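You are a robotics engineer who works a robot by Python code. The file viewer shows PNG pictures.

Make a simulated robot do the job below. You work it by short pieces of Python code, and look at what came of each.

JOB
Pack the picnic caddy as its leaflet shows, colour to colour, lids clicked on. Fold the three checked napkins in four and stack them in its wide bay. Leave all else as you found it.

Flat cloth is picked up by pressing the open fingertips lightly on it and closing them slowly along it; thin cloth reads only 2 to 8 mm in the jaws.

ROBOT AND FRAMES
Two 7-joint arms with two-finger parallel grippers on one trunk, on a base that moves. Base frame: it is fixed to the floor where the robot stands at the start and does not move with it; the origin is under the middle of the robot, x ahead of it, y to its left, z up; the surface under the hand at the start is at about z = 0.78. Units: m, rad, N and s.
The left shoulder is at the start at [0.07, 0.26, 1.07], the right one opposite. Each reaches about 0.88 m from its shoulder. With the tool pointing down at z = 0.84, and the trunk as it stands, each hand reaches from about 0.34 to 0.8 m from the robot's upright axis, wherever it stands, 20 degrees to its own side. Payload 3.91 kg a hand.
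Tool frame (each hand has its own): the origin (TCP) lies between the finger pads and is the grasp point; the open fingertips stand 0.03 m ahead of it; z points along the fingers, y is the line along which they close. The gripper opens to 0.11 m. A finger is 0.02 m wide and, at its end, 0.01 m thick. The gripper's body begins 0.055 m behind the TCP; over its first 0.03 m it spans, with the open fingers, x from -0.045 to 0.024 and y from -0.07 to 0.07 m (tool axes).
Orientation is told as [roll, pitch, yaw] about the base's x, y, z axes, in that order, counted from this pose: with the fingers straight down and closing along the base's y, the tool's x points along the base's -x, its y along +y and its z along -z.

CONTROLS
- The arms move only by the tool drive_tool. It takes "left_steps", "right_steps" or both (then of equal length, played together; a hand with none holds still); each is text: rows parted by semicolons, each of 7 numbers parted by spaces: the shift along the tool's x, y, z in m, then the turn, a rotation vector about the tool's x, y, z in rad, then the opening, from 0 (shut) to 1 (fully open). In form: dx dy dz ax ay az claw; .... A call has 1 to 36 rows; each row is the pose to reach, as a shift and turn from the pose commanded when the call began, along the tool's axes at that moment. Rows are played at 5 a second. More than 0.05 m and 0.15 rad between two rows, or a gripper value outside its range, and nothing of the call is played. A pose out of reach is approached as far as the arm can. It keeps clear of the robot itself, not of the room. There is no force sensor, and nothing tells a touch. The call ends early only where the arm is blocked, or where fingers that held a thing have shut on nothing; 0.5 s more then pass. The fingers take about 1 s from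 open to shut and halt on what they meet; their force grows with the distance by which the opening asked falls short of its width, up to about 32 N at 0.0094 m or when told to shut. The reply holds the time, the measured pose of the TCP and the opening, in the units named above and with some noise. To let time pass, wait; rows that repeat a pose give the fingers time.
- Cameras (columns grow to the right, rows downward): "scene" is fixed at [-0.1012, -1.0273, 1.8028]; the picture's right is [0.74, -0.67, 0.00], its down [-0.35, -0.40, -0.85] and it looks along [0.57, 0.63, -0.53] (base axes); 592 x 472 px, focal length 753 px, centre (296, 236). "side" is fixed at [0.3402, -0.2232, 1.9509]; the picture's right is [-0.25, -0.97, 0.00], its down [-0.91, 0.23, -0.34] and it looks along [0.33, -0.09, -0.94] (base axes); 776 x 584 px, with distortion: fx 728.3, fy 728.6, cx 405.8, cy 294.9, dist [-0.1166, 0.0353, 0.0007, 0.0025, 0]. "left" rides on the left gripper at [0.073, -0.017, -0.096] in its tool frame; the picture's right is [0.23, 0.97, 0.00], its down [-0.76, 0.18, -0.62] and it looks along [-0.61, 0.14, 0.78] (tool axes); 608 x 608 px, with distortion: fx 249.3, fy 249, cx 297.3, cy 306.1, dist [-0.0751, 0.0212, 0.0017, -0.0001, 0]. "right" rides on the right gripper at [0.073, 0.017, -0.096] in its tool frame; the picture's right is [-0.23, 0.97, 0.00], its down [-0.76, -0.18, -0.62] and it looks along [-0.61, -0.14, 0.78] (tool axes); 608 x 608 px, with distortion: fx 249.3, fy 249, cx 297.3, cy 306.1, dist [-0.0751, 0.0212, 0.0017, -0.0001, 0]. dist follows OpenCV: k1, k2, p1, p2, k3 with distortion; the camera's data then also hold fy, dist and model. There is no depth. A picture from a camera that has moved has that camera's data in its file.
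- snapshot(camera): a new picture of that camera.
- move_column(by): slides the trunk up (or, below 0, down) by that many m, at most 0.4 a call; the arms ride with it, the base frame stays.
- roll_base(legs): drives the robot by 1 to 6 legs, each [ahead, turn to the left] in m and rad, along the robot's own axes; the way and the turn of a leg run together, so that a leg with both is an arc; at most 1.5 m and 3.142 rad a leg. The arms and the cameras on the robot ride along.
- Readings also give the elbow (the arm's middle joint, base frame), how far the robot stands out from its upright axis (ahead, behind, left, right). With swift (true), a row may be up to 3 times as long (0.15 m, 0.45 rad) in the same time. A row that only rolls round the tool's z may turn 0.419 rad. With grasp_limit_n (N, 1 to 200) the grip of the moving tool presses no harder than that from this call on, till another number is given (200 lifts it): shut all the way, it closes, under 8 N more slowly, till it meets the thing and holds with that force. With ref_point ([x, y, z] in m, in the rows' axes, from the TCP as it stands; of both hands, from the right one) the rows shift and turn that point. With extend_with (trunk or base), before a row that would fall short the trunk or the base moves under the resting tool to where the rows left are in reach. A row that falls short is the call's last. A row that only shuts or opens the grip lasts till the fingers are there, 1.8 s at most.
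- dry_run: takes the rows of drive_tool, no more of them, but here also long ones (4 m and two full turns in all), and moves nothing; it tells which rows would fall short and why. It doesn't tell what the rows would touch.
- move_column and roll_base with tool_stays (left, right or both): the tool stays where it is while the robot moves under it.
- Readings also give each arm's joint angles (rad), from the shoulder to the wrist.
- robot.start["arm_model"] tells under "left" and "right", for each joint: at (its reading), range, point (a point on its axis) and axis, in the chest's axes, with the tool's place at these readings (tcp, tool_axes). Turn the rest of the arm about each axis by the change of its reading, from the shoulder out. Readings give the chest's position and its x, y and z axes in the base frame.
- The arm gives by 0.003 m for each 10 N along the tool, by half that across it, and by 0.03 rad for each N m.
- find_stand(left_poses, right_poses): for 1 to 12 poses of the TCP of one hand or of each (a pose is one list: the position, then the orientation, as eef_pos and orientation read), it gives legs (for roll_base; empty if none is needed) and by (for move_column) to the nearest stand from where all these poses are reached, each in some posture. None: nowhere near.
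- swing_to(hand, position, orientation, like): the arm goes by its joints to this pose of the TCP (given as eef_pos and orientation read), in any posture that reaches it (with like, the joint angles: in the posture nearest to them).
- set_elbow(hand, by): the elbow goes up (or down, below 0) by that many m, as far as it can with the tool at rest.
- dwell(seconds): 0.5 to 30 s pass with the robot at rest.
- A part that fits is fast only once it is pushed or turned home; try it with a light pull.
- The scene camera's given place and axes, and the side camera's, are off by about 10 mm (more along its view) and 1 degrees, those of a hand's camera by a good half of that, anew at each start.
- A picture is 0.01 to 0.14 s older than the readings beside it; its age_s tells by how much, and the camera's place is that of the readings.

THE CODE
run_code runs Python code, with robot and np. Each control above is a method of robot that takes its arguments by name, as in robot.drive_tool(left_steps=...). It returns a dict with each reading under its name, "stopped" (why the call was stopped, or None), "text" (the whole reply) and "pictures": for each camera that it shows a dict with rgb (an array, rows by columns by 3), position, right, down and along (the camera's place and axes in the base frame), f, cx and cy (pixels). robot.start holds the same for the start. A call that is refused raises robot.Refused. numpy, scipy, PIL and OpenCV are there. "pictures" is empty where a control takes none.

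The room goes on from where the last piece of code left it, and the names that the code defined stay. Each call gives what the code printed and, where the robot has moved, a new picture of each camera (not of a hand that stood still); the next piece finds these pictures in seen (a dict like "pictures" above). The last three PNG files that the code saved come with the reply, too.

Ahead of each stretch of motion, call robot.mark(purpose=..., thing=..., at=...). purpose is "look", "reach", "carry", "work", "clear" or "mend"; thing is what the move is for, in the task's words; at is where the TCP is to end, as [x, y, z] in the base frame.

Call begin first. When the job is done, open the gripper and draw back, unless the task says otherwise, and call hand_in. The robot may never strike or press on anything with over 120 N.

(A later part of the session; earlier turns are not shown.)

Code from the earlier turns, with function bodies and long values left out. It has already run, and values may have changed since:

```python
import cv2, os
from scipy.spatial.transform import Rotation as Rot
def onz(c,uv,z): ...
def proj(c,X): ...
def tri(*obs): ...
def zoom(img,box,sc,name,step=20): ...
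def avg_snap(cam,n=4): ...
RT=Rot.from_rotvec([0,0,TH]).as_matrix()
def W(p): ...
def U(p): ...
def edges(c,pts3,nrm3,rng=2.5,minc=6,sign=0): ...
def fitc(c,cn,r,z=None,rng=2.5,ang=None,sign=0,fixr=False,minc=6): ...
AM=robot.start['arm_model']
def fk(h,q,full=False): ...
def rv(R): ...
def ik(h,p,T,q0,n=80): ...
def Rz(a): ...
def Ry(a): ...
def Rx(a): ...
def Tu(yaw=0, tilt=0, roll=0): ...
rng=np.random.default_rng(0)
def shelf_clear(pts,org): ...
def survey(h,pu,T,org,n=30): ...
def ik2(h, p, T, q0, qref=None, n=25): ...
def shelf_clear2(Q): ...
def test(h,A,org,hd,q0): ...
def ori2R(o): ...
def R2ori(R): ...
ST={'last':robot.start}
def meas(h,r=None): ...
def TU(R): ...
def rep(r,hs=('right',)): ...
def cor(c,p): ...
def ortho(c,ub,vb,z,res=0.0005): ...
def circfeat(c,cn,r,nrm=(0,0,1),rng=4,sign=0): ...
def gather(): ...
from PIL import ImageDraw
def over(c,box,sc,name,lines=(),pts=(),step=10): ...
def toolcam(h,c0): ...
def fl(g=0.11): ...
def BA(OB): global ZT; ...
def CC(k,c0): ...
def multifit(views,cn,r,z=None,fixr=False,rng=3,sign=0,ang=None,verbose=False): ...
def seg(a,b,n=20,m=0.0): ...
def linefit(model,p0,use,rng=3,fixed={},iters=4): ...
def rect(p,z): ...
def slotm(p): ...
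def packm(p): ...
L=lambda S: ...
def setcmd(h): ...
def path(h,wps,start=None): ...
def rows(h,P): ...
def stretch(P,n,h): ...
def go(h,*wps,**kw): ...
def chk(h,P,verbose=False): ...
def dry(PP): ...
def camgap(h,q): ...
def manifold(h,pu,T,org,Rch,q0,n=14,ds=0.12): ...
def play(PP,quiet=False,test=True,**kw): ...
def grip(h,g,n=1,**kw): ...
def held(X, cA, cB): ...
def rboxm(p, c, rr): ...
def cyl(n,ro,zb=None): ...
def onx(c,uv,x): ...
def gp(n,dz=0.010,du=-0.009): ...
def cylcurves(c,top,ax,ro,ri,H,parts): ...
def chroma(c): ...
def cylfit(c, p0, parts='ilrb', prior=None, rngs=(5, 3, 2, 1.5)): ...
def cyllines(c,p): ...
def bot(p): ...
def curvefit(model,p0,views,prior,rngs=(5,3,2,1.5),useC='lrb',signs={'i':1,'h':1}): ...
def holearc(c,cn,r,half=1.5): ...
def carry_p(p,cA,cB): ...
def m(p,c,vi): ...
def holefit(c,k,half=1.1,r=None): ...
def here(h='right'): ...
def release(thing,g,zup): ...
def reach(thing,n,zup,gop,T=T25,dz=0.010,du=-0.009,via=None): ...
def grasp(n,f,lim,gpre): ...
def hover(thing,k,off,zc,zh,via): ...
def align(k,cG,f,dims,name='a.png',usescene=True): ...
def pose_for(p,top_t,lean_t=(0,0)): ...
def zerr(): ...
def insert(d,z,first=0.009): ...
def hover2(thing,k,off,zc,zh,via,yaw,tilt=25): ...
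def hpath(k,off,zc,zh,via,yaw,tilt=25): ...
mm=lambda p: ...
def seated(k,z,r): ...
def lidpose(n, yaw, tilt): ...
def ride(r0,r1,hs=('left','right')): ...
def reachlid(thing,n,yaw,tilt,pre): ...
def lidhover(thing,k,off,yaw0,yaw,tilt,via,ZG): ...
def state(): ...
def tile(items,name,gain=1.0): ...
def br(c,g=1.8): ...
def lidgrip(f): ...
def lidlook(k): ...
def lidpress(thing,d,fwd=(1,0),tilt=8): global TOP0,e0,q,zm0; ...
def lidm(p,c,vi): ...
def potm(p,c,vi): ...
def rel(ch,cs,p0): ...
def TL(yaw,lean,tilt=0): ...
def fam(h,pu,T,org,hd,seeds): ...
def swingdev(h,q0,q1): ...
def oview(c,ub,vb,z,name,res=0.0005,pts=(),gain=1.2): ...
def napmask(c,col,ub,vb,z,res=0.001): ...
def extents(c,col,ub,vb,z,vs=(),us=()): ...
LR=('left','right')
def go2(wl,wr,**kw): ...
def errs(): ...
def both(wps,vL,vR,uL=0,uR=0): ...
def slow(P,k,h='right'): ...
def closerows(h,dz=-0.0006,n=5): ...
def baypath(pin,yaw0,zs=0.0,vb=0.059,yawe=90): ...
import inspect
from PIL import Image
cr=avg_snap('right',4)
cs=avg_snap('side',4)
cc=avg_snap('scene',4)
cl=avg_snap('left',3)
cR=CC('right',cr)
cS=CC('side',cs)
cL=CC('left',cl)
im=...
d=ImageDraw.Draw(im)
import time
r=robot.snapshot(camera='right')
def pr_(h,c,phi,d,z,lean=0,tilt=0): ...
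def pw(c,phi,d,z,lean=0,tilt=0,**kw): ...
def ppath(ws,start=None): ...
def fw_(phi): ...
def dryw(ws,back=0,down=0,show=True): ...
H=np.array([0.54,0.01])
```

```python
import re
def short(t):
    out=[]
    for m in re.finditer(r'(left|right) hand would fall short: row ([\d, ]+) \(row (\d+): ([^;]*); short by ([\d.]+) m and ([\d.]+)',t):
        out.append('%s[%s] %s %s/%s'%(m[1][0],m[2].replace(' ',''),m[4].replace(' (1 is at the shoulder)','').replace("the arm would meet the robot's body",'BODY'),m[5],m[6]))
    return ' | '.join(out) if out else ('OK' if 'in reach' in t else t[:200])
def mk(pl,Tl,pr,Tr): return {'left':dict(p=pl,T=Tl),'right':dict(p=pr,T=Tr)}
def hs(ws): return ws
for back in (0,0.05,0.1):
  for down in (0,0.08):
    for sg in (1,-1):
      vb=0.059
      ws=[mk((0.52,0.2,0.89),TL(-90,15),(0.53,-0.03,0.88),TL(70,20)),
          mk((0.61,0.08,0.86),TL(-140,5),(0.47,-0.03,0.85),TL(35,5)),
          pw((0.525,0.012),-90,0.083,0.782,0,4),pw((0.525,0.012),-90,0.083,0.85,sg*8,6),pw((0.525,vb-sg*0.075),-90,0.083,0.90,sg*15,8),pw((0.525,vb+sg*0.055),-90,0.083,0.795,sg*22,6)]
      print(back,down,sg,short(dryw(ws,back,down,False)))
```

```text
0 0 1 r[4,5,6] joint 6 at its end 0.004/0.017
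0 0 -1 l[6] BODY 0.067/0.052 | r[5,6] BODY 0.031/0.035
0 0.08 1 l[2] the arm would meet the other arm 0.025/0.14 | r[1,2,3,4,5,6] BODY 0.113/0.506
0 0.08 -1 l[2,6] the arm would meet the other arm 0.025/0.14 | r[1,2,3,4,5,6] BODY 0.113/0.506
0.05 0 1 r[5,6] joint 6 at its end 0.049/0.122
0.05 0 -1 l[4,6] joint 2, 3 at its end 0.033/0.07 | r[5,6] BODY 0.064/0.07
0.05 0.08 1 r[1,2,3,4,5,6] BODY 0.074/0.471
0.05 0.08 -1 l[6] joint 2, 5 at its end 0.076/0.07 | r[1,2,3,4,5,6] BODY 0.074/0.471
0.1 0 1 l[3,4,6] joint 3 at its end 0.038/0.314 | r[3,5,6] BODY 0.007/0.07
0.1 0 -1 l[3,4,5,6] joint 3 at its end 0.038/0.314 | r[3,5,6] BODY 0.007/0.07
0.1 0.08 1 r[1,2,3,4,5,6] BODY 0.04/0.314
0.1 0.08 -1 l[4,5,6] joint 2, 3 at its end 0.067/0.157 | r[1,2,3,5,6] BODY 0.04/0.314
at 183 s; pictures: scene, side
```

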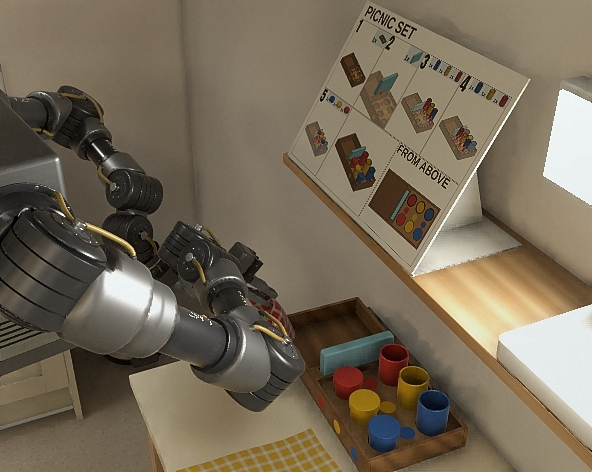

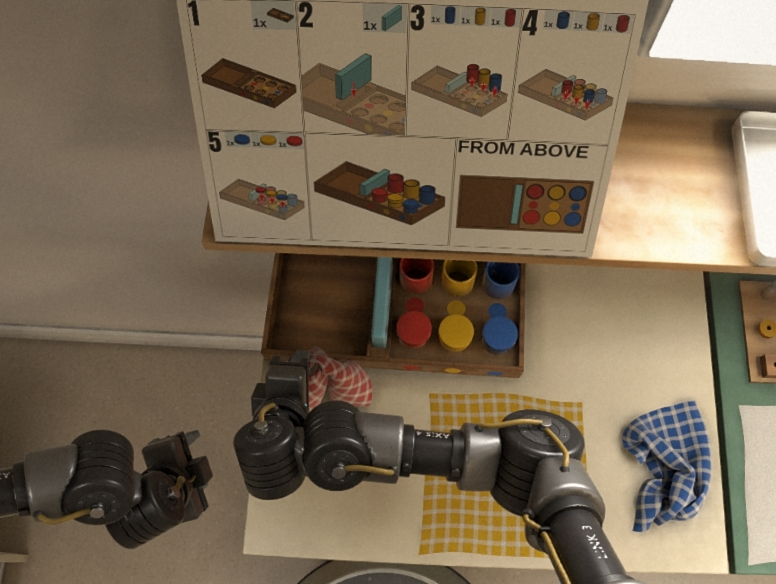

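```python
rr0=ST['last']; ORG=np.array(rr0['chest position']); RCH=Rot.from_matrix(np.array(rr0['chest axes']).T).as_matrix()
def showman(h,w,q0,step=3,org=None,Rch=None):
    org=ORG if org is None else org; Rch=RCH if Rch is None else Rch
    M=manifold(h,np.array(w['p']),w['T'],org,Rch,q0,n=30)
    if not M:
        for t in range(30):
            lo,hi=np.array(AM[h]['range']).T; s=np.clip(np.array(q0)+rng.normal(0,0.7,7),lo+.1,hi-.1)
            M=manifold(h,np.array(w['p']),w['T'],org,Rch,s,n=30)
            if M: break
    for q in M[::step]+M[-1:]:
        X=fk(h,q,True)[2]; Xu=U(X@Rch.T+org)
        print('   q',q.round(2),'elb(chest)',X[3].round(2),'uvz',Xu[3].round(2),'cam %.3f %.3f'%camgap(h,q),'shelf %.3f'%shelf_clear2(Xu))
qR=np.array(rr0['right_joint angles']); qL=np.array(rr0['left_joint angles'])
keys={'pinch1':pw((0.525,0.012),-90,0.083,0.782,0,4),'top1':pw((0.525,-0.016),-90,0.083,0.90,15,8),'lay1':pw((0.525,0.114),-90,0.083,0.795,22,6),
 'pinch2':pw((0.64,0.059),0,0.038,0.782,0,15),'bayfar':pw((0.86,0.059),0,0.038,0.90,45,15),'bayend':pw((0.74,0.059),0,0.038,0.80,25,15)}
for k,w in keys.items():
    for h,q in (('right',qR),('left',qL)):
        print(k,h); showman(h,w[h],q,5)
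```

```text
0.2  -0.95] elb(chest) [ 0.41  0.32 -0.16] uvz [0.46 0.32 1.19] cam 0.191 0.191 shelf 0.081
   q [ 1.3   0.18 -2.23  1.14 -0.59  0.35 -0.69] elb(chest) [ 0.43  0.3  -0.12] uvz [0.48 0.31 1.23] cam 0.194 0.194 shelf 0.087
   q [ 1.39  0.1  -2.55  1.19 -0.27  0.42 -0.44] elb(chest) [ 0.44  0.28 -0.09] uvz [0.5  0.29 1.26] cam 0.196 0.196 shelf 0.095
   q [ 1.39  0.1  -2.55  1.19 -0.27  0.42 -0.44] elb(chest) [ 0.44  0.28 -0.09] uvz [0.5  0.29 1.26] cam 0.196 0.196 shelf 0.095
pinch2 right
   q [ 1.22  0.07 -2.08  1.16 -0.7  -0.06  1.32] elb(chest) [ 0.42 -0.26 -0.14] uvz [ 0.59 -0.24  1.21] cam 0.188 0.188 shelf 0.043
   q [ 1.05  0.12 -1.68  1.1  -0.93 -0.26  1.05] elb(chest) [ 0.4  -0.28 -0.19] uvz [ 0.57 -0.26  1.16] cam 0.184 0.184 shelf 0.056
   q [ 0.88  0.12 -1.26  1.04 -1.09 -0.51  0.79] elb(chest) [ 0.37 -0.28 -0.24] uvz [ 0.54 -0.27  1.12] cam 0.175 0.175 shelf 0.070
   q [ 0.72  0.06 -0.85  1.   -1.18 -0.8   0.53] elb(chest) [ 0.33 -0.26 -0.27] uvz [ 0.5  -0.26  1.08] cam 0.158 0.158 shelf 0.088
   q [ 0.57 -0.03 -0.47  1.01 -1.17 -1.1   0.23] elb(chest) [ 0.3  -0.23 -0.3 ] uvz [ 0.46 -0.24  1.05] cam 0.135 0.135 shelf 0.114
   q [ 0.45 -0.14 -0.19  1.08 -0.98 -1.34 -0.15] elb(chest) [ 0.26 -0.2  -0.32] uvz [ 0.42 -0.21  1.03] cam 0.113 0.113 shelf 0.140
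   q [ 0.36 -0.23 -0.1   1.18 -0.62 -1.45 -0.58] elb(chest) [ 0.23 -0.17 -0.33] uvz [ 0.38 -0.19  1.02] cam 0.107 0.107 shelf 0.140
   q [ 0.32 -0.28 -0.12  1.23 -0.19 -1.48 -0.99] elb(chest) [ 0.21 -0.15 -0.33] uvz [ 0.36 -0.18  1.02] cam 0.116 0.116 shelf 0.140
   q [ 0.32 -0.33 -0.15  1.23  0.25 -1.48 -1.39] elb(chest) [ 0.21 -0.13 -0.33] uvz [ 0.36 -0.16  1.02] cam 0.131 0.131 shelf 0.140
   q [ 0.34 -0.38 -0.14  1.18  0.62 -1.45 -1.73] elb(chest) [ 0.22 -0.12 -0.32] uvz [ 0.36 -0.14  1.03] cam 0.146 0.146 shelf 0.140
   q [ 0.34 -0.38 -0.14  1.18  0.62 -1.45 -1.73] elb(chest) [ 0.22 -0.12 -0.32] uvz [ 0.36 -0.14  1.03] cam 0.146 0.146 shelf 0.140
pinch2 left
   q [ 0.45 -0.23  0.09  1.06 -0.64 -1.55 -1.11] elb(chest) [ 0.26  0.18 -0.32] uvz [0.34 0.16 1.03] cam 0.116 0.116 shelf 0.140
   q [ 0.53 -0.15  0.03  0.93 -1.02 -1.44 -0.7 ] elb(chest) [ 0.29  0.2  -0.31] uvz [0.36 0.19 1.04] cam 0.110 0.110 shelf 0.140
   q [ 0.64 -0.05 -0.24  0.81 -1.24 -1.18 -0.34] elb(chest) [ 0.32  0.24 -0.29] uvz [0.39 0.22 1.07] cam 0.123 0.123 shelf 0.140
   q [ 0.75  0.04 -0.62  0.78 -1.28 -0.85 -0.07] elb(chest) [ 0.35  0.26 -0.26] uvz [0.41 0.25 1.09] cam 0.146 0.146 shelf 0.117
   q [ 0.87  0.11 -1.04  0.81 -1.23 -0.51  0.16] elb(chest) [ 0.37  0.27 -0.23] uvz [0.43 0.27 1.12] cam 0.167 0.167 shelf 0.090
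   q [ 1.    0.14 -1.45  0.89 -1.11 -0.21  0.4 ] elb(chest) [ 0.39  0.28 -0.2 ] uvz [0.45 0.29 1.15] cam 0.181 0.181 shelf 0.073
   q [ 1.15  0.13 -1.85  0.98 -0.9   0.04  0.65] elb(chest) [ 0.41  0.28 -0.16] uvz [0.47 0.29 1.19] cam 0.188 0.188 shelf 0.070
   q [ 1.28  0.08 -2.24  1.06 -0.63  0.21  0.93] elb(chest) [ 0.43  0.26 -0.13] uvz [0.49 0.28 1.22] cam 0.189 0.189 shelf 0.075
   q [ 1.37 -0.   -2.53  1.11 -0.37  0.29  1.16] elb(chest) [ 0.44  0.24 -0.1 ] uvz [0.5  0.25 1.25] cam 0.187 0.187 shelf 0.077
bayfar right
   q [ 1.48 -0.06 -2.55  1.1  -0.33 -0.47  1.43] elb(chest) [ 0.44 -0.22 -0.06] uvz [ 0.6  -0.19  1.29] cam 0.185 0.185 shelf -0.013
   q [ 1.37  0.07 -2.21  1.09 -0.39 -0.56  1.09] elb(chest) [ 0.44 -0.26 -0.09] uvz [ 0.61 -0.24  1.26] cam 0.178 0.178 shelf -0.013
   q [ 1.21  0.17 -1.82  1.09 -0.4  -0.67  0.69] elb(chest) [ 0.42 -0.29 -0.14] uvz [ 0.6  -0.27  1.21] cam 0.167 0.167 shelf -0.001
   q [ 1.02  0.2  -1.44  1.1  -0.34 -0.78  0.29] elb(chest) [ 0.39 -0.3  -0.19] uvz [ 0.57 -0.29  1.16] cam 0.155 0.155 shelf 0.025
   q [ 0.84  0.16 -1.09  1.11 -0.23 -0.86 -0.14] elb(chest) [ 0.36 -0.29 -0.24] uvz [ 0.54 -0.29  1.11] cam 0.147 0.147 shelf 0.052
   q [ 0.68  0.07 -0.78  1.12 -0.06 -0.89 -0.59] elb(chest) [ 0.33 -0.26 -0.28] uvz [ 0.5  -0.26  1.07] cam 0.146 0.146 shelf 0.071
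   q [ 0.58 -0.08 -0.5   1.11  0.12 -0.89 -1.05] elb(chest) [ 0.3  -0.22 -0.3 ] uvz [ 0.46 -0.22  1.05] cam 0.154 0.154 shelf 0.071
   q [ 0.53 -0.26 -0.2   1.1   0.28 -0.83 -1.51] elb(chest) [ 0.28 -0.16 -0.3 ] uvz [ 0.43 -0.17  1.05] cam 0.167 0.167 shelf 0.071
   q [ 0.53 -0.37 -0.    1.1   0.34 -0.78 -1.77] elb(chest) [ 0.27 -0.12 -0.29] uvz [ 0.42 -0.13  1.06] cam 0.175 0.175 shelf 0.071
bayfar left
   q [ 0.66 -0.38  0.27  0.92 -0.06 -0.85 -1.98] elb(chest) [ 0.31  0.13 -0.26] uvz [0.4  0.12 1.09] cam 0.178 0.178 shelf 0.071
   q [ 0.65 -0.23 -0.03  0.9  -0.25 -0.81 -1.53] elb(chest) [ 0.32  0.17 -0.27] uvz [0.4  0.17 1.08] cam 0.168 0.168 shelf 0.071
   q [ 0.71 -0.08 -0.36  0.88 -0.39 -0.7  -1.09] elb(chest) [ 0.34  0.22 -0.27] uvz [0.41 0.21 1.08] cam 0.163 0.163 shelf 0.071
   q [ 0.82  0.05 -0.73  0.87 -0.46 -0.56 -0.68] elb(chest) [ 0.36  0.26 -0.24] uvz [0.43 0.25 1.11] cam 0.165 0.165 shelf 0.066
   q [ 0.95  0.12 -1.13  0.87 -0.44 -0.42 -0.29] elb(chest) [ 0.39  0.28 -0.21] uvz [0.45 0.28 1.14] cam 0.170 0.170 shelf 0.051
   q [ 1.11  0.14 -1.55  0.88 -0.37 -0.3   0.09] elb(chest) [ 0.41  0.28 -0.17] uvz [0.47 0.29 1.18] cam 0.176 0.176 shelf 0.038
   q [ 1.25  0.11 -1.97  0.9  -0.24 -0.21  0.46] elb(chest) [ 0.43  0.27 -0.13] uvz [0.49 0.28 1.22] cam 0.181 0.181 shelf 0.030
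   q [ 1.38  0.02 -2.38  0.92 -0.09 -0.16  0.83] elb(chest) [ 0.44  0.25 -0.09] uvz [0.5  0.26 1.26] cam 0.184 0.184 shelf 0.026
   q [ 1.42 -0.03 -2.54  0.92 -0.02 -0.15  0.98] elb(chest) [ 0.44  0.23 -0.08] uvz [0.51 0.25 1.27] cam 0.185 0.185 shelf 0.024
bayend right
   q [ 1.37 -0.08 -2.55  1.17 -0.35 -0.3   1.55] elb(chest) [ 0.43 -0.21 -0.1 ] uvz [ 0.59 -0.19  1.25] cam 0.188 0.188 shelf 0.037
   q [ 1.24  0.06 -2.16  1.15 -0.51 -0.42  1.21] elb(chest) [ 0.42 -0.26 -0.14] uvz [ 0.59 -0.24  1.21] cam 0.183 0.183 shelf 0.040
   q [ 1.07  0.15 -1.75  1.13 -0.61 -0.57  0.86] elb(chest) [ 0.4  -0.29 -0.19] uvz [ 0.57 -0.27  1.16] cam 0.174 0.174 shelf 0.058
   q [ 0.87  0.18 -1.35  1.12 -0.64 -0.74  0.5 ] elb(chest) [ 0.36 -0.3  -0.24] uvz [ 0.54 -0.29  1.11] cam 0.160 0.160 shelf 0.084
   q [ 0.69  0.14 -0.99  1.13 -0.57 -0.9   0.1 ] elb(chest) [ 0.32 -0.29 -0.28] uvz [ 0.5  -0.29  1.07] cam 0.146 0.146 shelf 0.108
   q [ 0.53  0.05 -0.69  1.16 -0.4  -1.02 -0.33] elb(chest) [ 0.28 -0.26 -0.32] uvz [ 0.45 -0.27  1.04] cam 0.136 0.136 shelf 0.134
   q [ 0.42 -0.07 -0.48  1.18 -0.13 -1.08 -0.79] elb(chest) [ 0.25 -0.22 -0.33] uvz [ 0.41 -0.23  1.02] cam 0.137 0.137 shelf 0.139
   q [ 0.36 -0.22 -0.29  1.18  0.16 -1.08 -1.26] elb(chest) [ 0.23 -0.17 -0.33] uvz [ 0.38 -0.19  1.02] cam 0.149 0.149 shelf 0.139
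   q [ 0.36 -0.38 -0.07  1.16  0.42 -1.02 -1.71] elb(chest) [ 0.22 -0.12 -0.32] uvz [ 0.37 -0.14  1.03] cam 0.165 0.165 shelf 0.139
   q [ 0.36 -0.38 -0.07  1.16  0.42 -1.02 -1.71] elb(chest) [ 0.22 -0.12 -0.32] uvz [ 0.37 -0.14  1.03] cam 0.165 0.165 shelf 0.139
bayend left
   q [ 0.45 -0.33  0.13  1.07 -0.   -1.14 -1.87] elb(chest) [ 0.25  0.14 -0.31] uvz [0.34 0.12 1.04] cam 0.165 0.165 shelf 0.139
   q [ 0.46 -0.2  -0.04  1.05 -0.32 -1.1  -1.42] elb(chest) [ 0.26  0.18 -0.32] uvz [0.34 0.16 1.03] cam 0.152 0.152 shelf 0.139
   q [ 0.53 -0.06 -0.27  1.   -0.58 -0.99 -0.97] elb(chest) [ 0.29  0.23 -0.31] uvz [0.36 0.21 1.04] cam 0.146 0.146 shelf 0.139
   q [ 0.64  0.06 -0.59  0.96 -0.72 -0.8  -0.56] elb(chest) [ 0.32  0.27 -0.29] uvz [0.38 0.26 1.06] cam 0.151 0.151 shelf 0.137
   q [ 0.78  0.15 -0.98  0.96 -0.75 -0.59 -0.2 ] elb(chest) [ 0.35  0.29 -0.26] uvz [0.41 0.29 1.1 ] cam 0.161 0.161 shelf 0.115
   q [ 0.95  0.19 -1.4   0.98 -0.68 -0.39  0.13] elb(chest) [ 0.38  0.3  -0.22] uvz [0.43 0.3  1.13] cam 0.173 0.173 shelf 0.097
   q [ 1.11  0.18 -1.82  1.01 -0.54 -0.22  0.46] elb(chest) [ 0.41  0.3  -0.17] uvz [0.46 0.3  1.18] cam 0.181 0.181 shelf 0.087
   q [ 1.26  0.1  -2.23  1.05 -0.34 -0.11  0.79] elb(chest) [ 0.43  0.27 -0.13] uvz [0.49 0.29 1.22] cam 0.185 0.185 shelf 0.086
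   q [ 1.35  0.01 -2.55  1.07 -0.16 -0.06  1.05] elb(chest) [ 0.43  0.25 -0.11] uvz [0.5  0.26 1.24] cam 0.186 0.186 shelf 0.082
at 183 s; pictures: none, as the robot has not moved
```

```python
for k in ('pinch1','top1','lay1'):
    w=keys[k]
    for h,q in (('right',qR),('left',qL)):
        print(k,h); showman(h,w[h],q,6)
```

```text
pinch1 right
   q [ 0.35 -0.05 -1.45  1.51  1.44 -1.84  0.21] elb(chest) [ 0.2  -0.21 -0.35] uvz [ 0.36 -0.24  1.  ] cam 0.081 0.081 shelf 0.279
   q [ 0.22 -0.01 -1.24  1.62  0.88 -1.75  0.56] elb(chest) [ 0.16 -0.23 -0.37] uvz [ 0.33 -0.26  0.98] cam 0.100 0.100 shelf 0.279
   q [ 0.13 -0.   -1.03  1.67  0.31 -1.72  0.93] elb(chest) [ 0.14 -0.23 -0.37] uvz [ 0.3  -0.27  0.98] cam 0.118 0.118 shelf 0.279
   q [ 0.07 -0.05 -0.82  1.67 -0.27 -1.72  1.29] elb(chest) [ 0.12 -0.22 -0.37] uvz [ 0.28 -0.26  0.98] cam 0.134 0.134 shelf 0.279
   q [ 0.05 -0.14 -0.61  1.62 -0.85 -1.75  1.66] elb(chest) [ 0.11 -0.19 -0.37] uvz [ 0.27 -0.23  0.98] cam 0.147 0.147 shelf 0.276
   q [ 0.05 -0.26 -0.4   1.52 -1.41 -1.83  2.01] elb(chest) [ 0.12 -0.15 -0.36] uvz [ 0.27 -0.19  0.99] cam 0.154 0.151 shelf 0.257
   q [ 0.06 -0.27 -0.38  1.51 -1.45 -1.84  2.03] elb(chest) [ 0.12 -0.15 -0.36] uvz [ 0.27 -0.19  0.99] cam 0.154 0.151 shelf 0.256
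pinch1 left
   q [ 0.48 -0.26 -0.38  0.98 -0.66 -1.6  -2.23] elb(chest) [ 0.26  0.15 -0.31] uvz [0.35 0.13 1.04] cam 0.158 0.158 shelf 0.141
   q [ 0.62 -0.23 -0.45  0.8  -1.1  -1.45 -1.76] elb(chest) [ 0.31  0.16 -0.28] uvz [0.39 0.15 1.07] cam 0.147 0.147 shelf 0.134
   q [ 0.79 -0.2  -0.81  0.65 -1.29 -1.08 -1.39] elb(chest) [ 0.35  0.16 -0.24] uvz [0.43 0.16 1.11] cam 0.153 0.153 shelf 0.097
   q [ 0.94 -0.19 -1.28  0.63 -1.31 -0.63 -1.12] elb(chest) [ 0.37  0.16 -0.21] uvz [0.46 0.16 1.14] cam 0.167 0.167 shelf 0.070
   q [ 1.08 -0.21 -1.76  0.72 -1.21 -0.21 -0.84] elb(chest) [ 0.39  0.15 -0.18] uvz [0.47 0.16 1.17] cam 0.181 0.181 shelf 0.063
   q [ 1.23 -0.25 -2.21  0.86 -0.98  0.13 -0.53] elb(chest) [ 0.4   0.14 -0.14] uvz [0.49 0.15 1.21] cam 0.190 0.190 shelf 0.074
   q [ 1.34 -0.33 -2.55  0.97 -0.7   0.32 -0.24] elb(chest) [ 0.41  0.12 -0.11] uvz [0.5  0.13 1.24] cam 0.195 0.195 shelf 0.084
top1 right
   q [ 1.41 -0.34 -2.08  1.79 -1.45 -0.16 -2.35] elb(chest) [ 0.41 -0.11 -0.07] uvz [ 0.55 -0.09  1.28] cam 0.190 0.190 shelf 0.094
   q [ 1.48 -0.38 -2.16  1.8  -1.33 -0.11 -2.33] elb(chest) [ 0.41 -0.1  -0.05] uvz [ 0.54 -0.08  1.3 ] cam 0.189 0.189 shelf 0.098
top1 left
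   q [ 1.14 -0.03 -1.35  1.06 -1.45 -0.21 -0.78] elb(chest) [ 0.41  0.22 -0.15] uvz [0.49 0.23 1.2 ] cam 0.181 0.181 shelf -0.009
   q [ 1.33 -0.02 -1.78  1.18 -1.15  0.11 -0.58] elb(chest) [ 0.43  0.22 -0.1 ] uvz [0.51 0.23 1.25] cam 0.190 0.190 shelf 0.009
   q [ 1.52 -0.09 -2.2   1.29 -0.75  0.33 -0.31] elb(chest) [ 0.44  0.2  -0.04] uvz [0.52 0.22 1.31] cam 0.195 0.195 shelf 0.027
   q [ 1.66 -0.21 -2.55  1.35 -0.33  0.43 -0.04] elb(chest) [0.44 0.16 0.01] uvz [0.52 0.18 1.36] cam 0.196 0.196 shelf 0.035
   q [ 1.66 -0.21 -2.55  1.35 -0.33  0.43 -0.04] elb(chest) [0.44 0.16 0.01] uvz [0.52 0.18 1.36] cam 0.196 0.196 shelf 0.035
lay1 right
lay1 left
   q [ 0.79  0.12 -0.69  0.78 -1.45 -0.62 -1.54] elb(chest) [ 0.35  0.29 -0.25] uvz [0.41 0.28 1.1 ] cam 0.175 0.175 shelf 0.125
   q [ 0.9   0.2  -1.13  0.88 -1.31 -0.26 -1.35] elb(chest) [ 0.37  0.31 -0.22] uvz [0.43 0.31 1.13] cam 0.182 0.182 shelf 0.098
   q [ 1.07  0.24 -1.62  1.   -1.07  0.07 -1.09] elb(chest) [ 0.4   0.32 -0.18] uvz [0.45 0.32 1.17] cam 0.188 0.188 shelf 0.082
   q [ 1.25  0.21 -2.08  1.11 -0.72  0.3  -0.8 ] elb(chest) [ 0.42  0.31 -0.13] uvz [0.47 0.32 1.22] cam 0.193 0.193 shelf 0.084
   q [ 1.39  0.11 -2.51  1.19 -0.31  0.41 -0.47] elb(chest) [ 0.44  0.28 -0.09] uvz [0.5  0.3  1.26] cam 0.195 0.195 shelf 0.094
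   q [ 1.39  0.1  -2.55  1.19 -0.27  0.42 -0.44] elb(chest) [ 0.44  0.28 -0.09] uvz [0.5  0.29 1.26] cam 0.196 0.196 shelf 0.095
at 183 s; pictures: none, as the robot has not moved
```

```python
def pw2(c,phi,d,z,lean=0,tl=0,tr=None,**kw):
    tr=tl if tr is None else tr
    return {h:dict(zip(('p','T'),pr_(h,c,phi,d,z,lean,t)),**kw) for h,t in (('left',tl),('right',tr))}
def seqS(p1,H,tl,tr,d2=0.04,endsg=1):
    f1=fw_(p1); p2=p1-90; f2=fw_(p2); E=H+0.105*f2*endsg
    ws=[mk((0.52,0.2,0.89),TL(-80,20),(0.50,0.0,0.86),TL(80,18)),
        pw2((0.57,0.02),5,0.10,0.83,8,5),pw2((0.59,0.01),0,0.065,0.782,0,6),pw2((0.6,0.01),p1/2,0.10,0.90,20,5),pw2(H+0.07*f1,p1,0.108,1.01,42,5),
        pw2(H,p1,0.108,0.96,30,5),pw2(H-0.055*f1,p1,0.108,0.89,15,5),pw2(H,p1,0.108,0.86,5,5),pw2(H+0.055*f1,p1,0.108,0.795,-8,5),pw2(H+0.06*f1,p1,0.108,0.83,0,5),
        pw2((H+0.06*f1+E)/2,p1-45,0.08,0.84,0,10),pw2(E,p2,d2,0.80,0,tl,tr),pw2(E,p2,d2,0.782,0,tl,tr),pw2((E+[0.62,0.04])/2,p2/2,d2,0.87,15,tl,tr),
        pw2((0.63,0.05),-5,d2,0.94,35,15),pw2((0.74,0.059),0,d2,0.96,45,15),pw2((0.86,0.059),0,d2,0.90,45,15),pw2((0.80,0.059),0,d2,0.88,35,15),pw2((0.74,0.059),0,d2,0.80,22,15)]
    return ws
t0=time.time()
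for p1 in (0,15,30,45):
    for tl,tr in ((15,15),(8,22),(22,8)):
        print(p1,tl,tr,short(dryw(seqS(p1,np.array([0.545,0.01]),tl,tr),0,0,False)))
print(time.time()-t0)
```

```text
0 15 15 l[12,13,14] joint 2 at its end 0.06/0.367 | r[5,6,7,9,11,12] BODY 0.052/0.192
0 8 22 l[12,13,14] joint 2 at its end 0.043/0.279 | r[5,6,7,9,11,12] BODY 0.052/0.192
0 22 8 l[12,13,14] joint 2 at its end 0.071/0.454 | r[5,6,7,9,11,12,13,14,15] BODY 0.052/0.192
15 15 15 l[12,13,14] joint 2 at its end 0.043/0.279 | r[9] BODY 0.022/0.052
15 8 22 l[12,13] joint 2 at its end 0.032/0.209 | r[9] BODY 0.022/0.052
15 22 8 l[12,13,14] joint 2, 3 at its end 0.049/0.314 | r[9,14,15] BODY 0.022/0.052
30 15 15 l[12,13] joint 2, 3 at its end 0.023/0.14 | r[5] BODY 0.027/0.105
30 8 22 l[12,13] joint 2 at its end 0.019/0.122 | r[5,13] BODY 0.027/0.105
30 22 8 l[12,13] joint 2, 3 at its end 0.029/0.175 | r[5,14] BODY 0.027/0.105
45 15 15 l[5,6,7,12,13] joint 5, 7 at its end 0.034/0.157 | r[5,9,10,13] BODY 0.109/0.506
45 8 22 l[5,6,7,12,13] joint 5, 7 at its end 0.034/0.157 | r[5,9,10,12,13,14] BODY 0.109/0.506
45 22 8 l[5,6,7,12,13] joint 5, 7 at its end 0.034/0.157 | r[5,9,10] BODY 0.109/0.506
12.459522485733032
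at 183 s; pictures: scene, side
```

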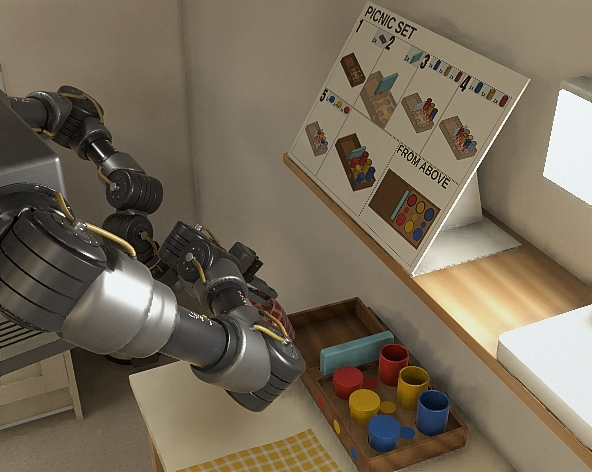

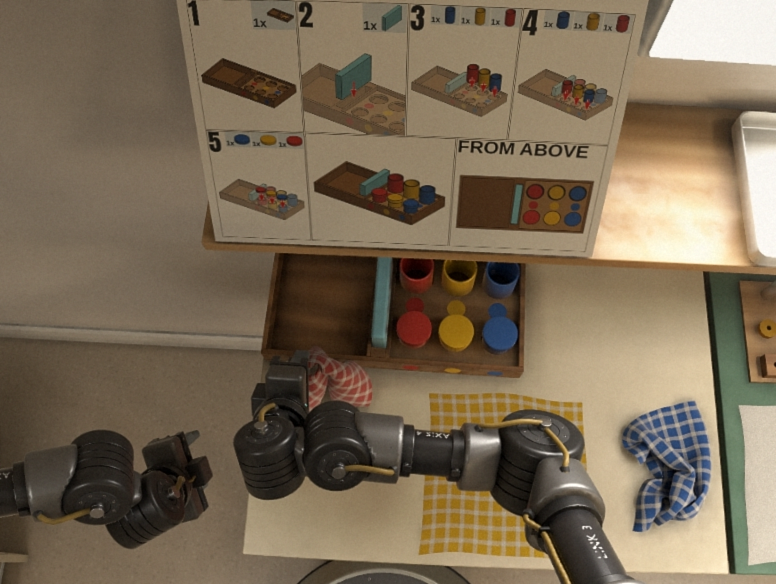

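```python
BASEU=U(np.r_[rr0['robot x, y, heading'][:2],0])[:2]; print(BASEU)
def stand(hd,uv=None,z=1.351):
    uv=BASEU if uv is None else uv
    return W(np.r_[uv,z]),RT@Rz(np.radians(hd))
def score(h,q,org,Rch):
    lo,hi=np.array(AM[h]['range']).T; X=fk(h,q,True)[2]; Xu=U(X@Rch.T+org)
    e=X[3]; side=(e[1] if h=='left' else -e[1])
    trunk=(side-0.205)+max(0,e[0]-0.22)*0.75      # rough: elbow must stay beside or well ahead of the trunk
    return min(np.minimum(q-lo,hi-q).min()/4,(camgap(h,q)[1]-0.105)*1.5,trunk*1.5,shelf_clear2(Xu)*1.2+0.005)
SEED={'left':[[1.0,0.2,-1.5,1.3,-0.9,-0.5,0.3],[0.5,0.1,-0.6,1.4,-0.5,-1.3,-0.5]],'right':[[1.0,0.2,-1.5,1.3,-0.9,-0.5,0.9],[0.5,0.1,-0.8,1.4,-0.5,-1.3,0.3]]}
def bestq(h,w,org,Rch):
    b=(-1,None)
    for s in SEED[h]:
        M=manifold(h,np.array(w['p']),w['T'],org,Rch,s,n=14,ds=0.25)
        for q in M:
            sc_=score(h,q,org,Rch)
            if sc_>b[0]: b=(sc_,q)
        if b[0]>0.06: break
    return b
t0=time.time()
for hd in (11.7,2):
  for p1 in (20,35):
    ws=seqS(p1,np.array([0.545,0.01]),12,18); org,Rch=stand(hd)
    print('hd',hd,'p1',p1)
    for h in LR:
        print('  ',h,' '.join('%d:%.2f(%.2f)'%(i+1,b[0],U(fk(h,b[1],True)[2][3]@Rch.T+org)[2] if b[1] is not None else 0) for i in (2,4,6,8,12,14,15,16,18) for b in [bestq(h,ws[i][h],org,Rch)]))
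print(time.time()-t0)
```

```text
[ 0.1258 -0.0706]
hd 11.7 p1 20
   left 3:0.11(1.22) 5:0.02(1.42) 7:0.06(1.30) 9:0.11(1.22) 13:-1.00(0.00) 15:0.09(1.30) 16:0.09(1.30) 17:0.09(1.09) 19:0.10(1.15)
   right 3:0.09(1.15) 5:0.03(1.41) 7:0.04(1.22) 9:0.03(1.17) 13:0.09(1.12) 15:0.06(1.35) 16:0.06(1.01) 17:0.07(1.05) 19:0.09(1.13)
hd 11.7 p1 35
   left 3:0.11(1.22) 5:-1.00(0.00) 7:0.05(1.29) 9:0.12(1.20) 13:-1.00(0.00) 15:0.09(1.30) 16:0.09(1.30) 17:0.09(1.09) 19:0.10(1.15)
   right 3:0.09(1.15) 5:0.07(1.21) 7:0.06(1.22) 9:0.03(1.16) 13:0.13(1.12) 15:0.06(1.35) 16:0.06(1.01) 17:0.07(1.05) 19:0.09(1.13)
hd 2 p1 20
   left 3:0.11(1.20) 5:-0.05(1.28) 7:0.05(1.28) 9:0.11(1.22) 13:0.04(1.12) 15:0.09(1.29) 16:0.09(1.30) 17:0.08(1.04) 19:0.10(1.14)
   right 3:0.10(1.18) 5:0.08(1.31) 7:0.08(1.28) 9:0.05(1.23) 13:0.11(1.15) 15:0.07(1.27) 16:0.07(1.30) 17:0.07(1.11) 19:0.08(1.12)
hd 2 p1 35
   left 3:0.11(1.20) 5:-1.00(0.00) 7:-0.06(1.06) 9:0.12(1.21) 13:0.05(1.12) 15:0.09(1.29) 16:0.09(1.30) 17:0.08(1.04) 19:0.10(1.14)
   right 3:0.10(1.18) 5:0.09(1.28) 7:0.09(1.26) 9:0.03(1.16) 13:0.13(1.15) 15:0.07(1.27) 16:0.07(1.30) 17:0.07(1.11) 19:0.08(1.12)
2.5124151706695557
at 183 s; pictures: none, as the robot has not moved
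```

```python
def tipw(tip,T,**kw): return dict(p=np.array(tip)-0.03*T[:,2],T=T,**kw)
def dry1(h,ws,back=0,down=0):
    off=np.r_[back*fw_(11.7),down]
    P=path(h,[dict(w,p=np.array(w['p'])+off) for w in ws]); st=int(np.ceil(len(P)/36))
    t=robot.dry_run(**{h+'_steps':rows(h,P[::-1][::st][::-1])})['text']; return len(P),short(t)
for yaw in (20,40,60):
    for ln in (10,20):
        ws=[tipw((0.49,0.025,0.905),TL((90+yaw)/2,32),v=0.02,r=0.03),tipw((0.425,0.005,0.835),TL(yaw,ln),v=0.02)]
        print(yaw,ln,dry1('right',ws,0.08))
```

```text
20 10 (13, 'OK')
20 20 (13, 'OK')
40 10 (11, 'OK')
40 20 (10, 'OK')
60 10 (10, 'OK')
60 20 (10, 'OK')
at 183 s; pictures: scene, side
```

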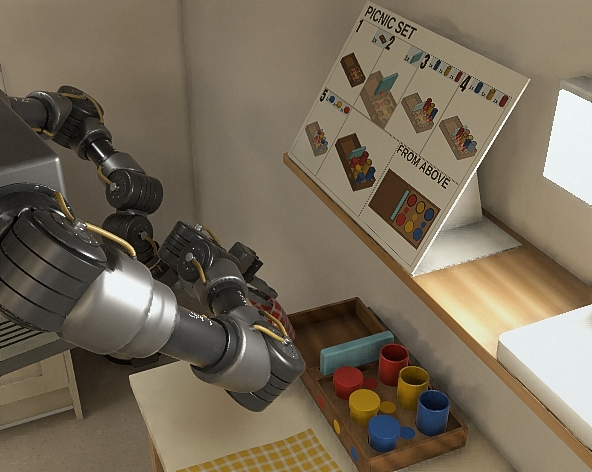

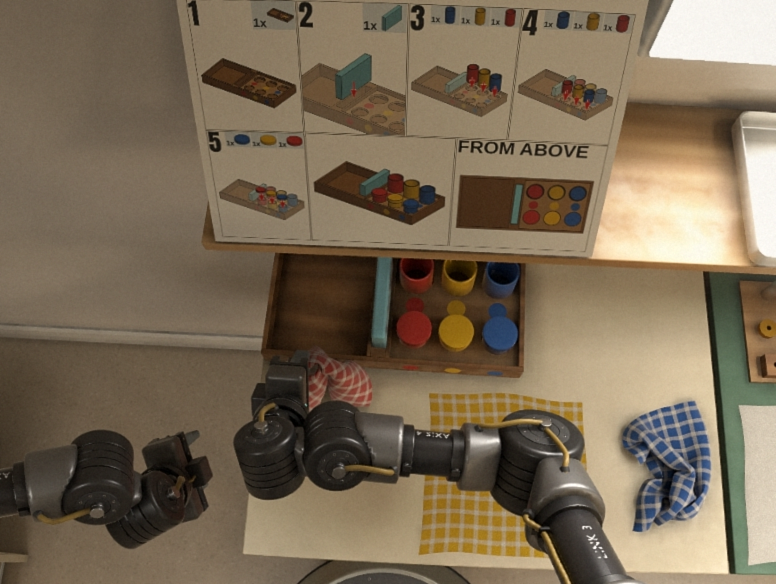

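```python
robot.mark(purpose='mend',thing='red checked napkin',at=list(W((0.42,0.005,0.865))))
r=robot.roll_base(legs=[[-0.08,0.0]]); rep(r,LR)
for h in LR: setcmd(h)
ws=[tipw((0.49,0.025,0.905),TL(58,32),v=0.018,r=0.03),tipw((0.425,0.005,0.835),TL(25,14),v=0.018)]
go('right',*ws)
```

```text
t 184.7 stopped None chest [ 0.0488 -0.0856  1.3509] base [0.0143, -0.0972, -0.12]
  left uvz [0.4235 0.1948 0.8892] yaw/tilt/roll [-71.99   8.19  23.72] gap 0.0512 q [1.124, 0.642, -1.854, 2.073, -0.956, -0.965, 1.325] elb [0.3018 0.4388 1.204 ] ('err', array([-0.0765, -0.0152, -0.0008]))
  right uvz [0.5478 0.0422 0.9672] yaw/tilt/roll [ 90.1    0.23 -45.89] gap 0.0095 q [0.761, 0.065, -1.358, 1.681, -0.258, -1.756, 0.19] elb [ 0.4275 -0.2676  1.081 ] ('err', array([-0.0772, -0.0168, -0.0008]))
dry(12): every row is in reach
t 188.4 stopped None chest [ 0.0467 -0.0862  1.3509] base [0.0143, -0.0972, -0.12]
  right uvz [0.4165 0.0044 0.8641] yaw/tilt/roll [25.81 12.61 -6.19] gap 0.0094 q [0.297, 0.035, -1.107, 1.742, 0.199, -1.785, 0.668] elb [ 0.2858 -0.2885  0.992 ] ('err', array([-0.0012, -0.0006, -0.    ]))
["right joints allow a turn about the tool's z of: [2.967, -0.698]"]
at 188 s; pictures: scene, right, left, side
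```

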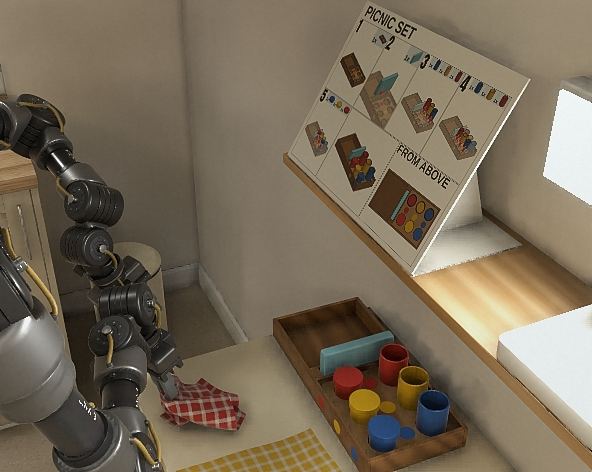

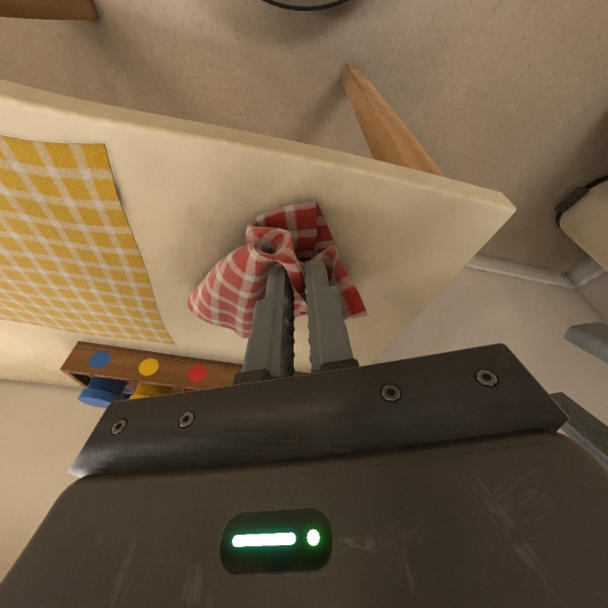

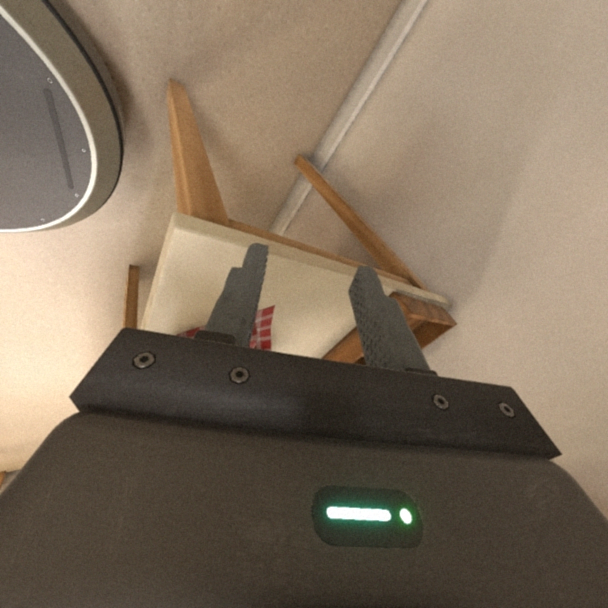

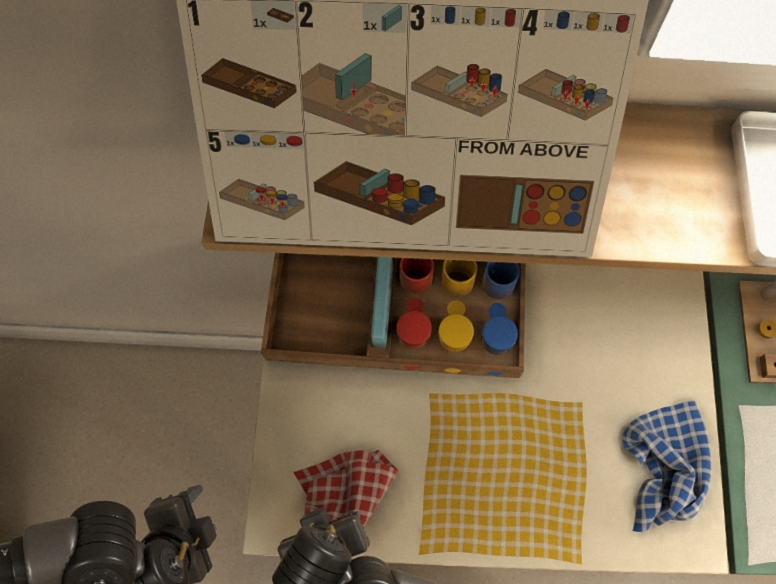

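```python
cr=avg_snap('right',4); cs=avg_snap('side',6); cc=avg_snap('scene',6); cl=avg_snap('left',3)
cR=CC('right',cr); cS=CC('side',cs); cL=CC('left',cl); cC=CC('scene',cc)
zoom(np.clip(cr['rgb']*1.3,0,255).astype(np.uint8),(170,180,400,360),5,'a.png',10)
zoom(np.clip(cs['rgb']*1.5,0,255).astype(np.uint8),(280,435,410,545),8,'b.png',10)
zoom(np.clip(cc['rgb']*1.5,0,255).astype(np.uint8),(145,360,260,445),9,'c.png',10)
```

```text
at 188 s; pictures: a.png, b.png, c.png
```

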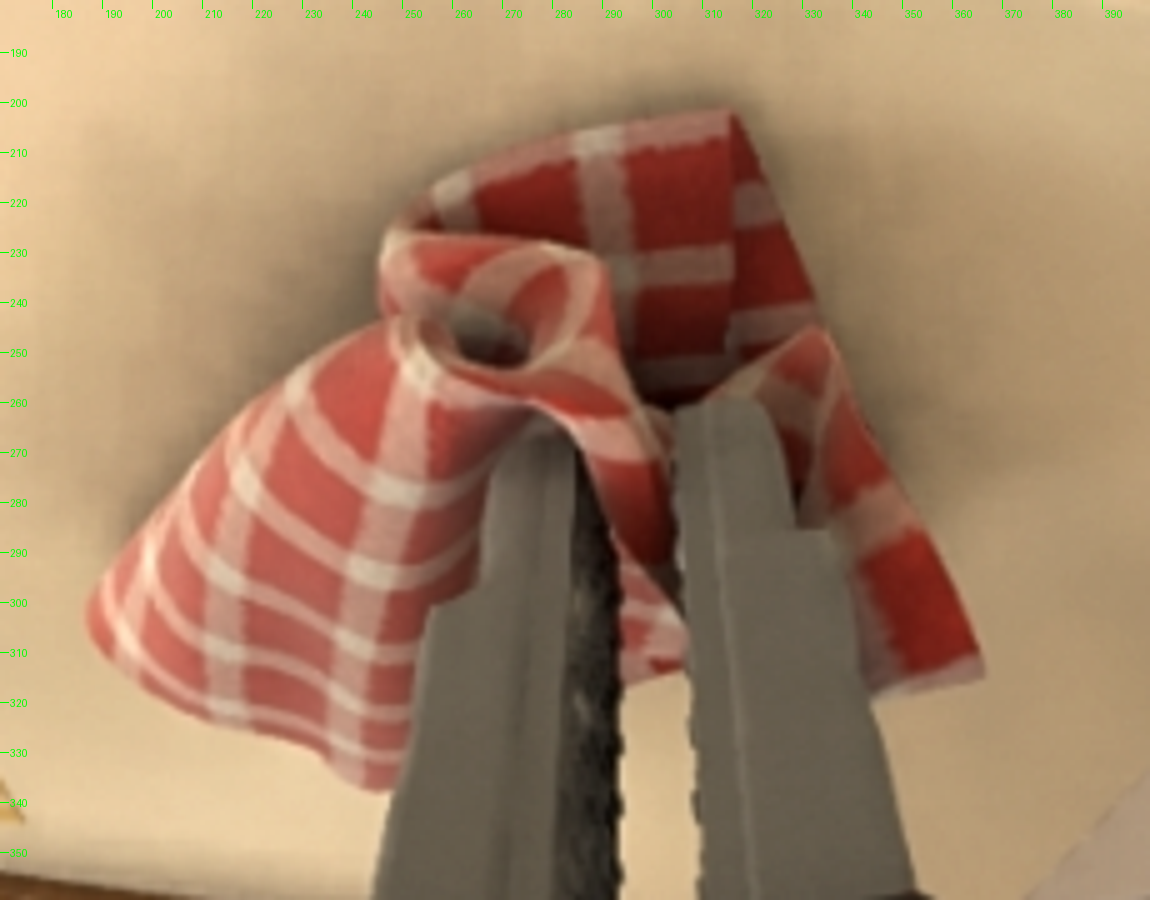

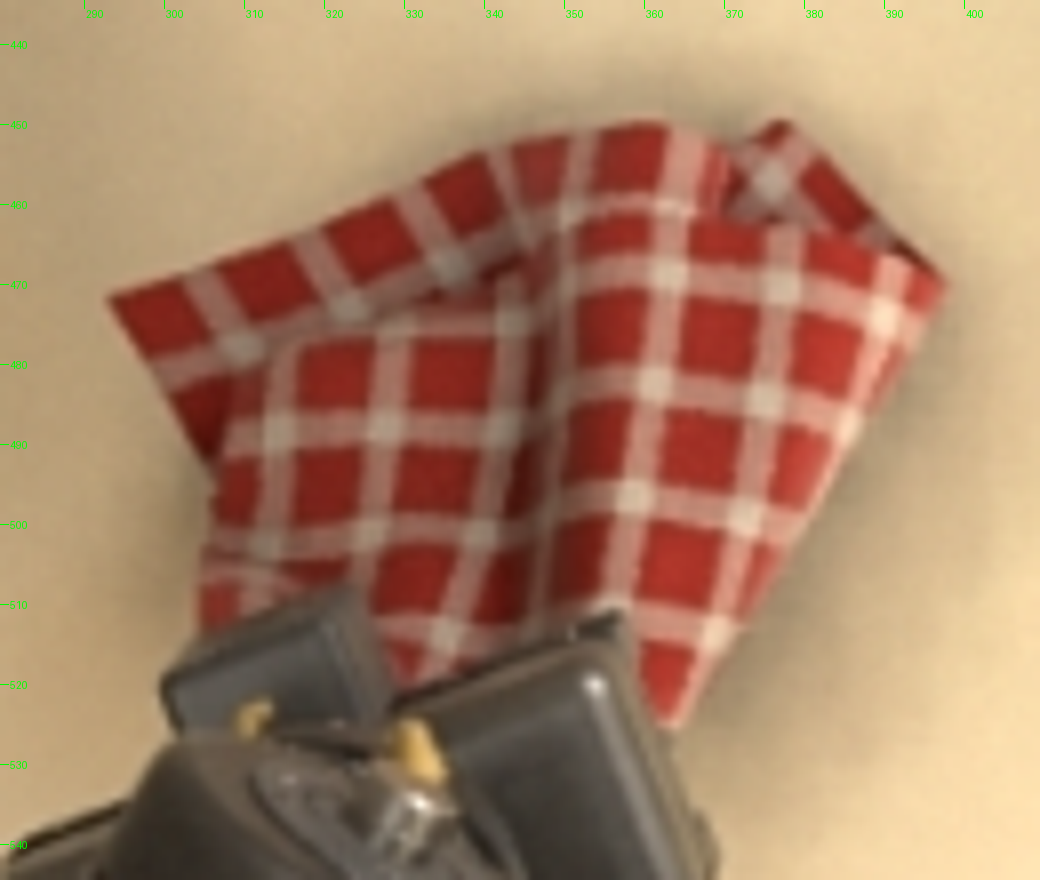

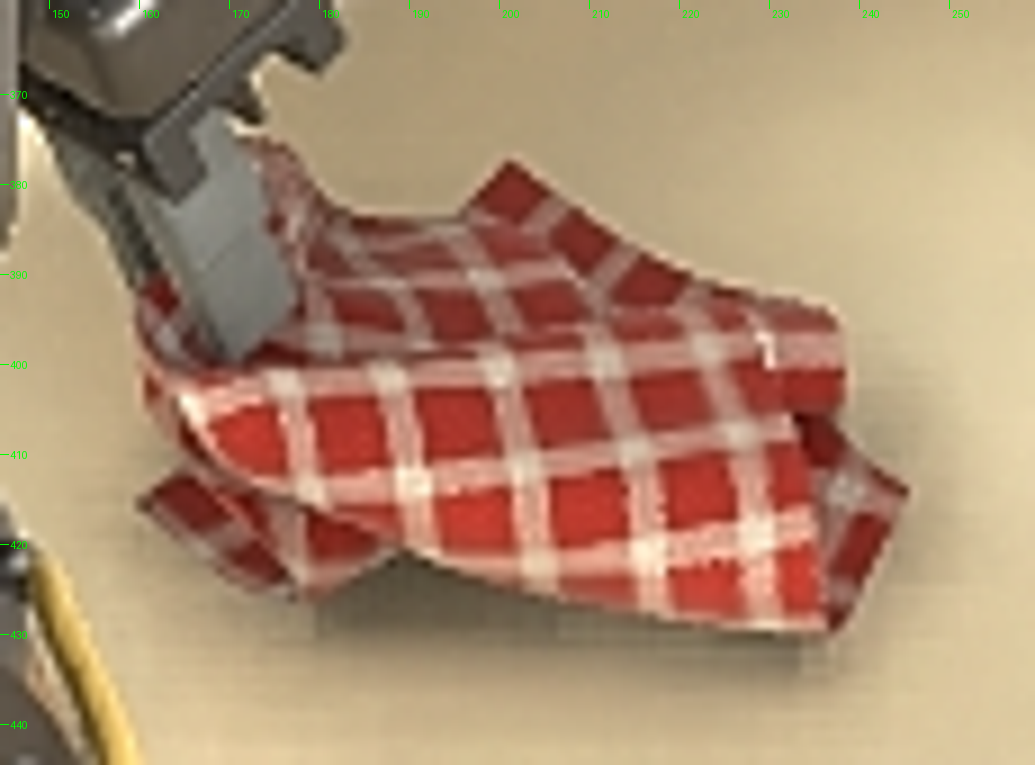

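```python
for nm,a,b in [('A',(292.7,471.8),(201.2,377.3)),('B',(377.7,449.5),(245.7,414)),('foldend',(397.7,470),(237,429.7)),('ridge',(349,462),(229,396))]:
    X,e=tri((cS,np.array(a,float)),(cC,np.array(b,float))); print(nm,U(X).round(3),e,U(onz(cS,np.array(a,float),0.781)).round(3))
for nm,a,b in [('C',(316,202),(160,415.5)),('D',(366.5,315),(176,376)),('foldend',(187,302),(237,429.7))]:
    X,e=tri((cR,np.array(a,float)),(cC,np.array(b,float))); print(nm,U(X).round(3),e)
oview(cS,(0.38,0.68),(-0.14,0.16),0.782,'a.png',res=0.0003,gain=1.5)
```

```text
A [0.506 0.081 0.779] [0.0, 0.0] [0.506 0.08  0.781]
B [ 0.55  -0.051  0.783] [0.0002, 0.0002] [ 0.55  -0.051  0.781]
foldend [ 0.521 -0.085  0.787] [0.0008, 0.0008] [ 0.52  -0.084  0.781]
ridge [ 0.529 -0.009  0.798] [0.0038, 0.0038] [ 0.528 -0.007  0.781]
C [0.405 0.01  0.781] [0.0001, 0.0001]
D [0.453 0.058 0.827] [0.0044, 0.0044]
foldend [ 0.522 -0.087  0.793] [0.0025, 0.0025]
at 188 s; pictures: a.png
```

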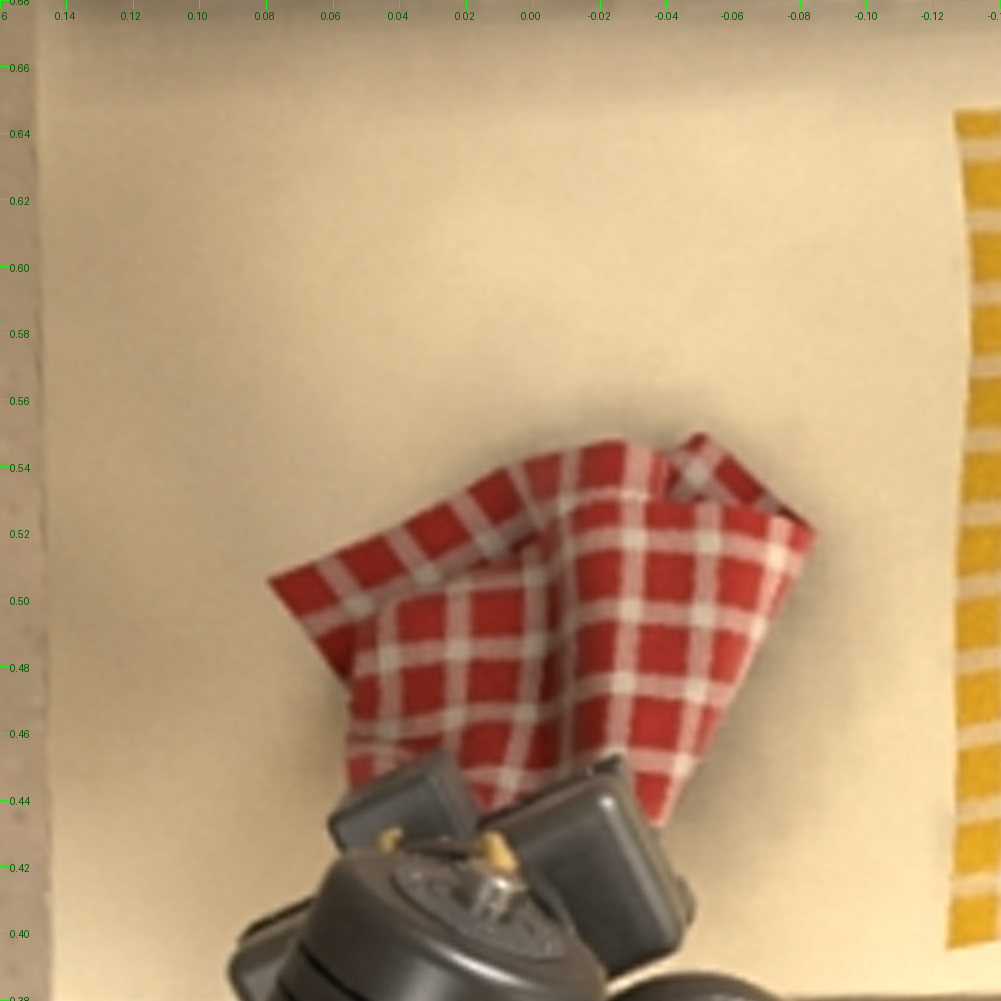

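```python
robot.mark(purpose='mend',thing='red checked napkin',at=list(W((0.44,-0.01,0.90))))
go('right',tipw((0.422,0.005,0.832),TL(25,14),g=0.035,n=2),tipw((0.44,-0.015,0.875),TL(25,20),g=0.04,v=0.02))
def looks(hands=('right',),n=5):
    g=globals()
    g['cs']=avg_snap('side',n); g['cc']=avg_snap('scene',n); g['cS']=CC('side',cs); g['cC']=CC('scene',cc)
    if 'right' in hands: g['cr']=avg_snap('right',3); g['cR']=CC('right',cr)
    if 'left' in hands: g['cl']=avg_snap('left',3); g['cL']=CC('left',cl)
def br(c,k=1.4): return np.clip(c['rgb']*k,0,255).astype(np.uint8)
looks()
zoom(br(cr,1.3),(170,180,400,380),5,'a.png',10)
oview(cS,(0.38,0.62),(-0.12,0.12),0.785,'b.png',res=0.00025,gain=1.5)
zoom(br(cc,1.5),(145,360,260,445),9,'c.png',10)
```

```text
dry(6): every row is in reach
t 190.1 stopped None chest [ 0.0468 -0.0863  1.3509] base [0.0143, -0.0972, -0.12]
  right uvz [ 0.4291 -0.0158  0.9041] yaw/tilt/roll [26.44 18.11 -8.82] gap 0.0394 q [0.38, 0.119, -1.19, 1.894, 0.182, -1.868, 0.768] elb [ 0.319  -0.3122  1.003 ] ('err', array([-0.0007, -0.0008,  0.0009]))
["right joints allow a turn about the tool's z of: [2.618, -0.524]"]
at 190 s; pictures: scene, right, side, a.png, b.png, c.png
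```

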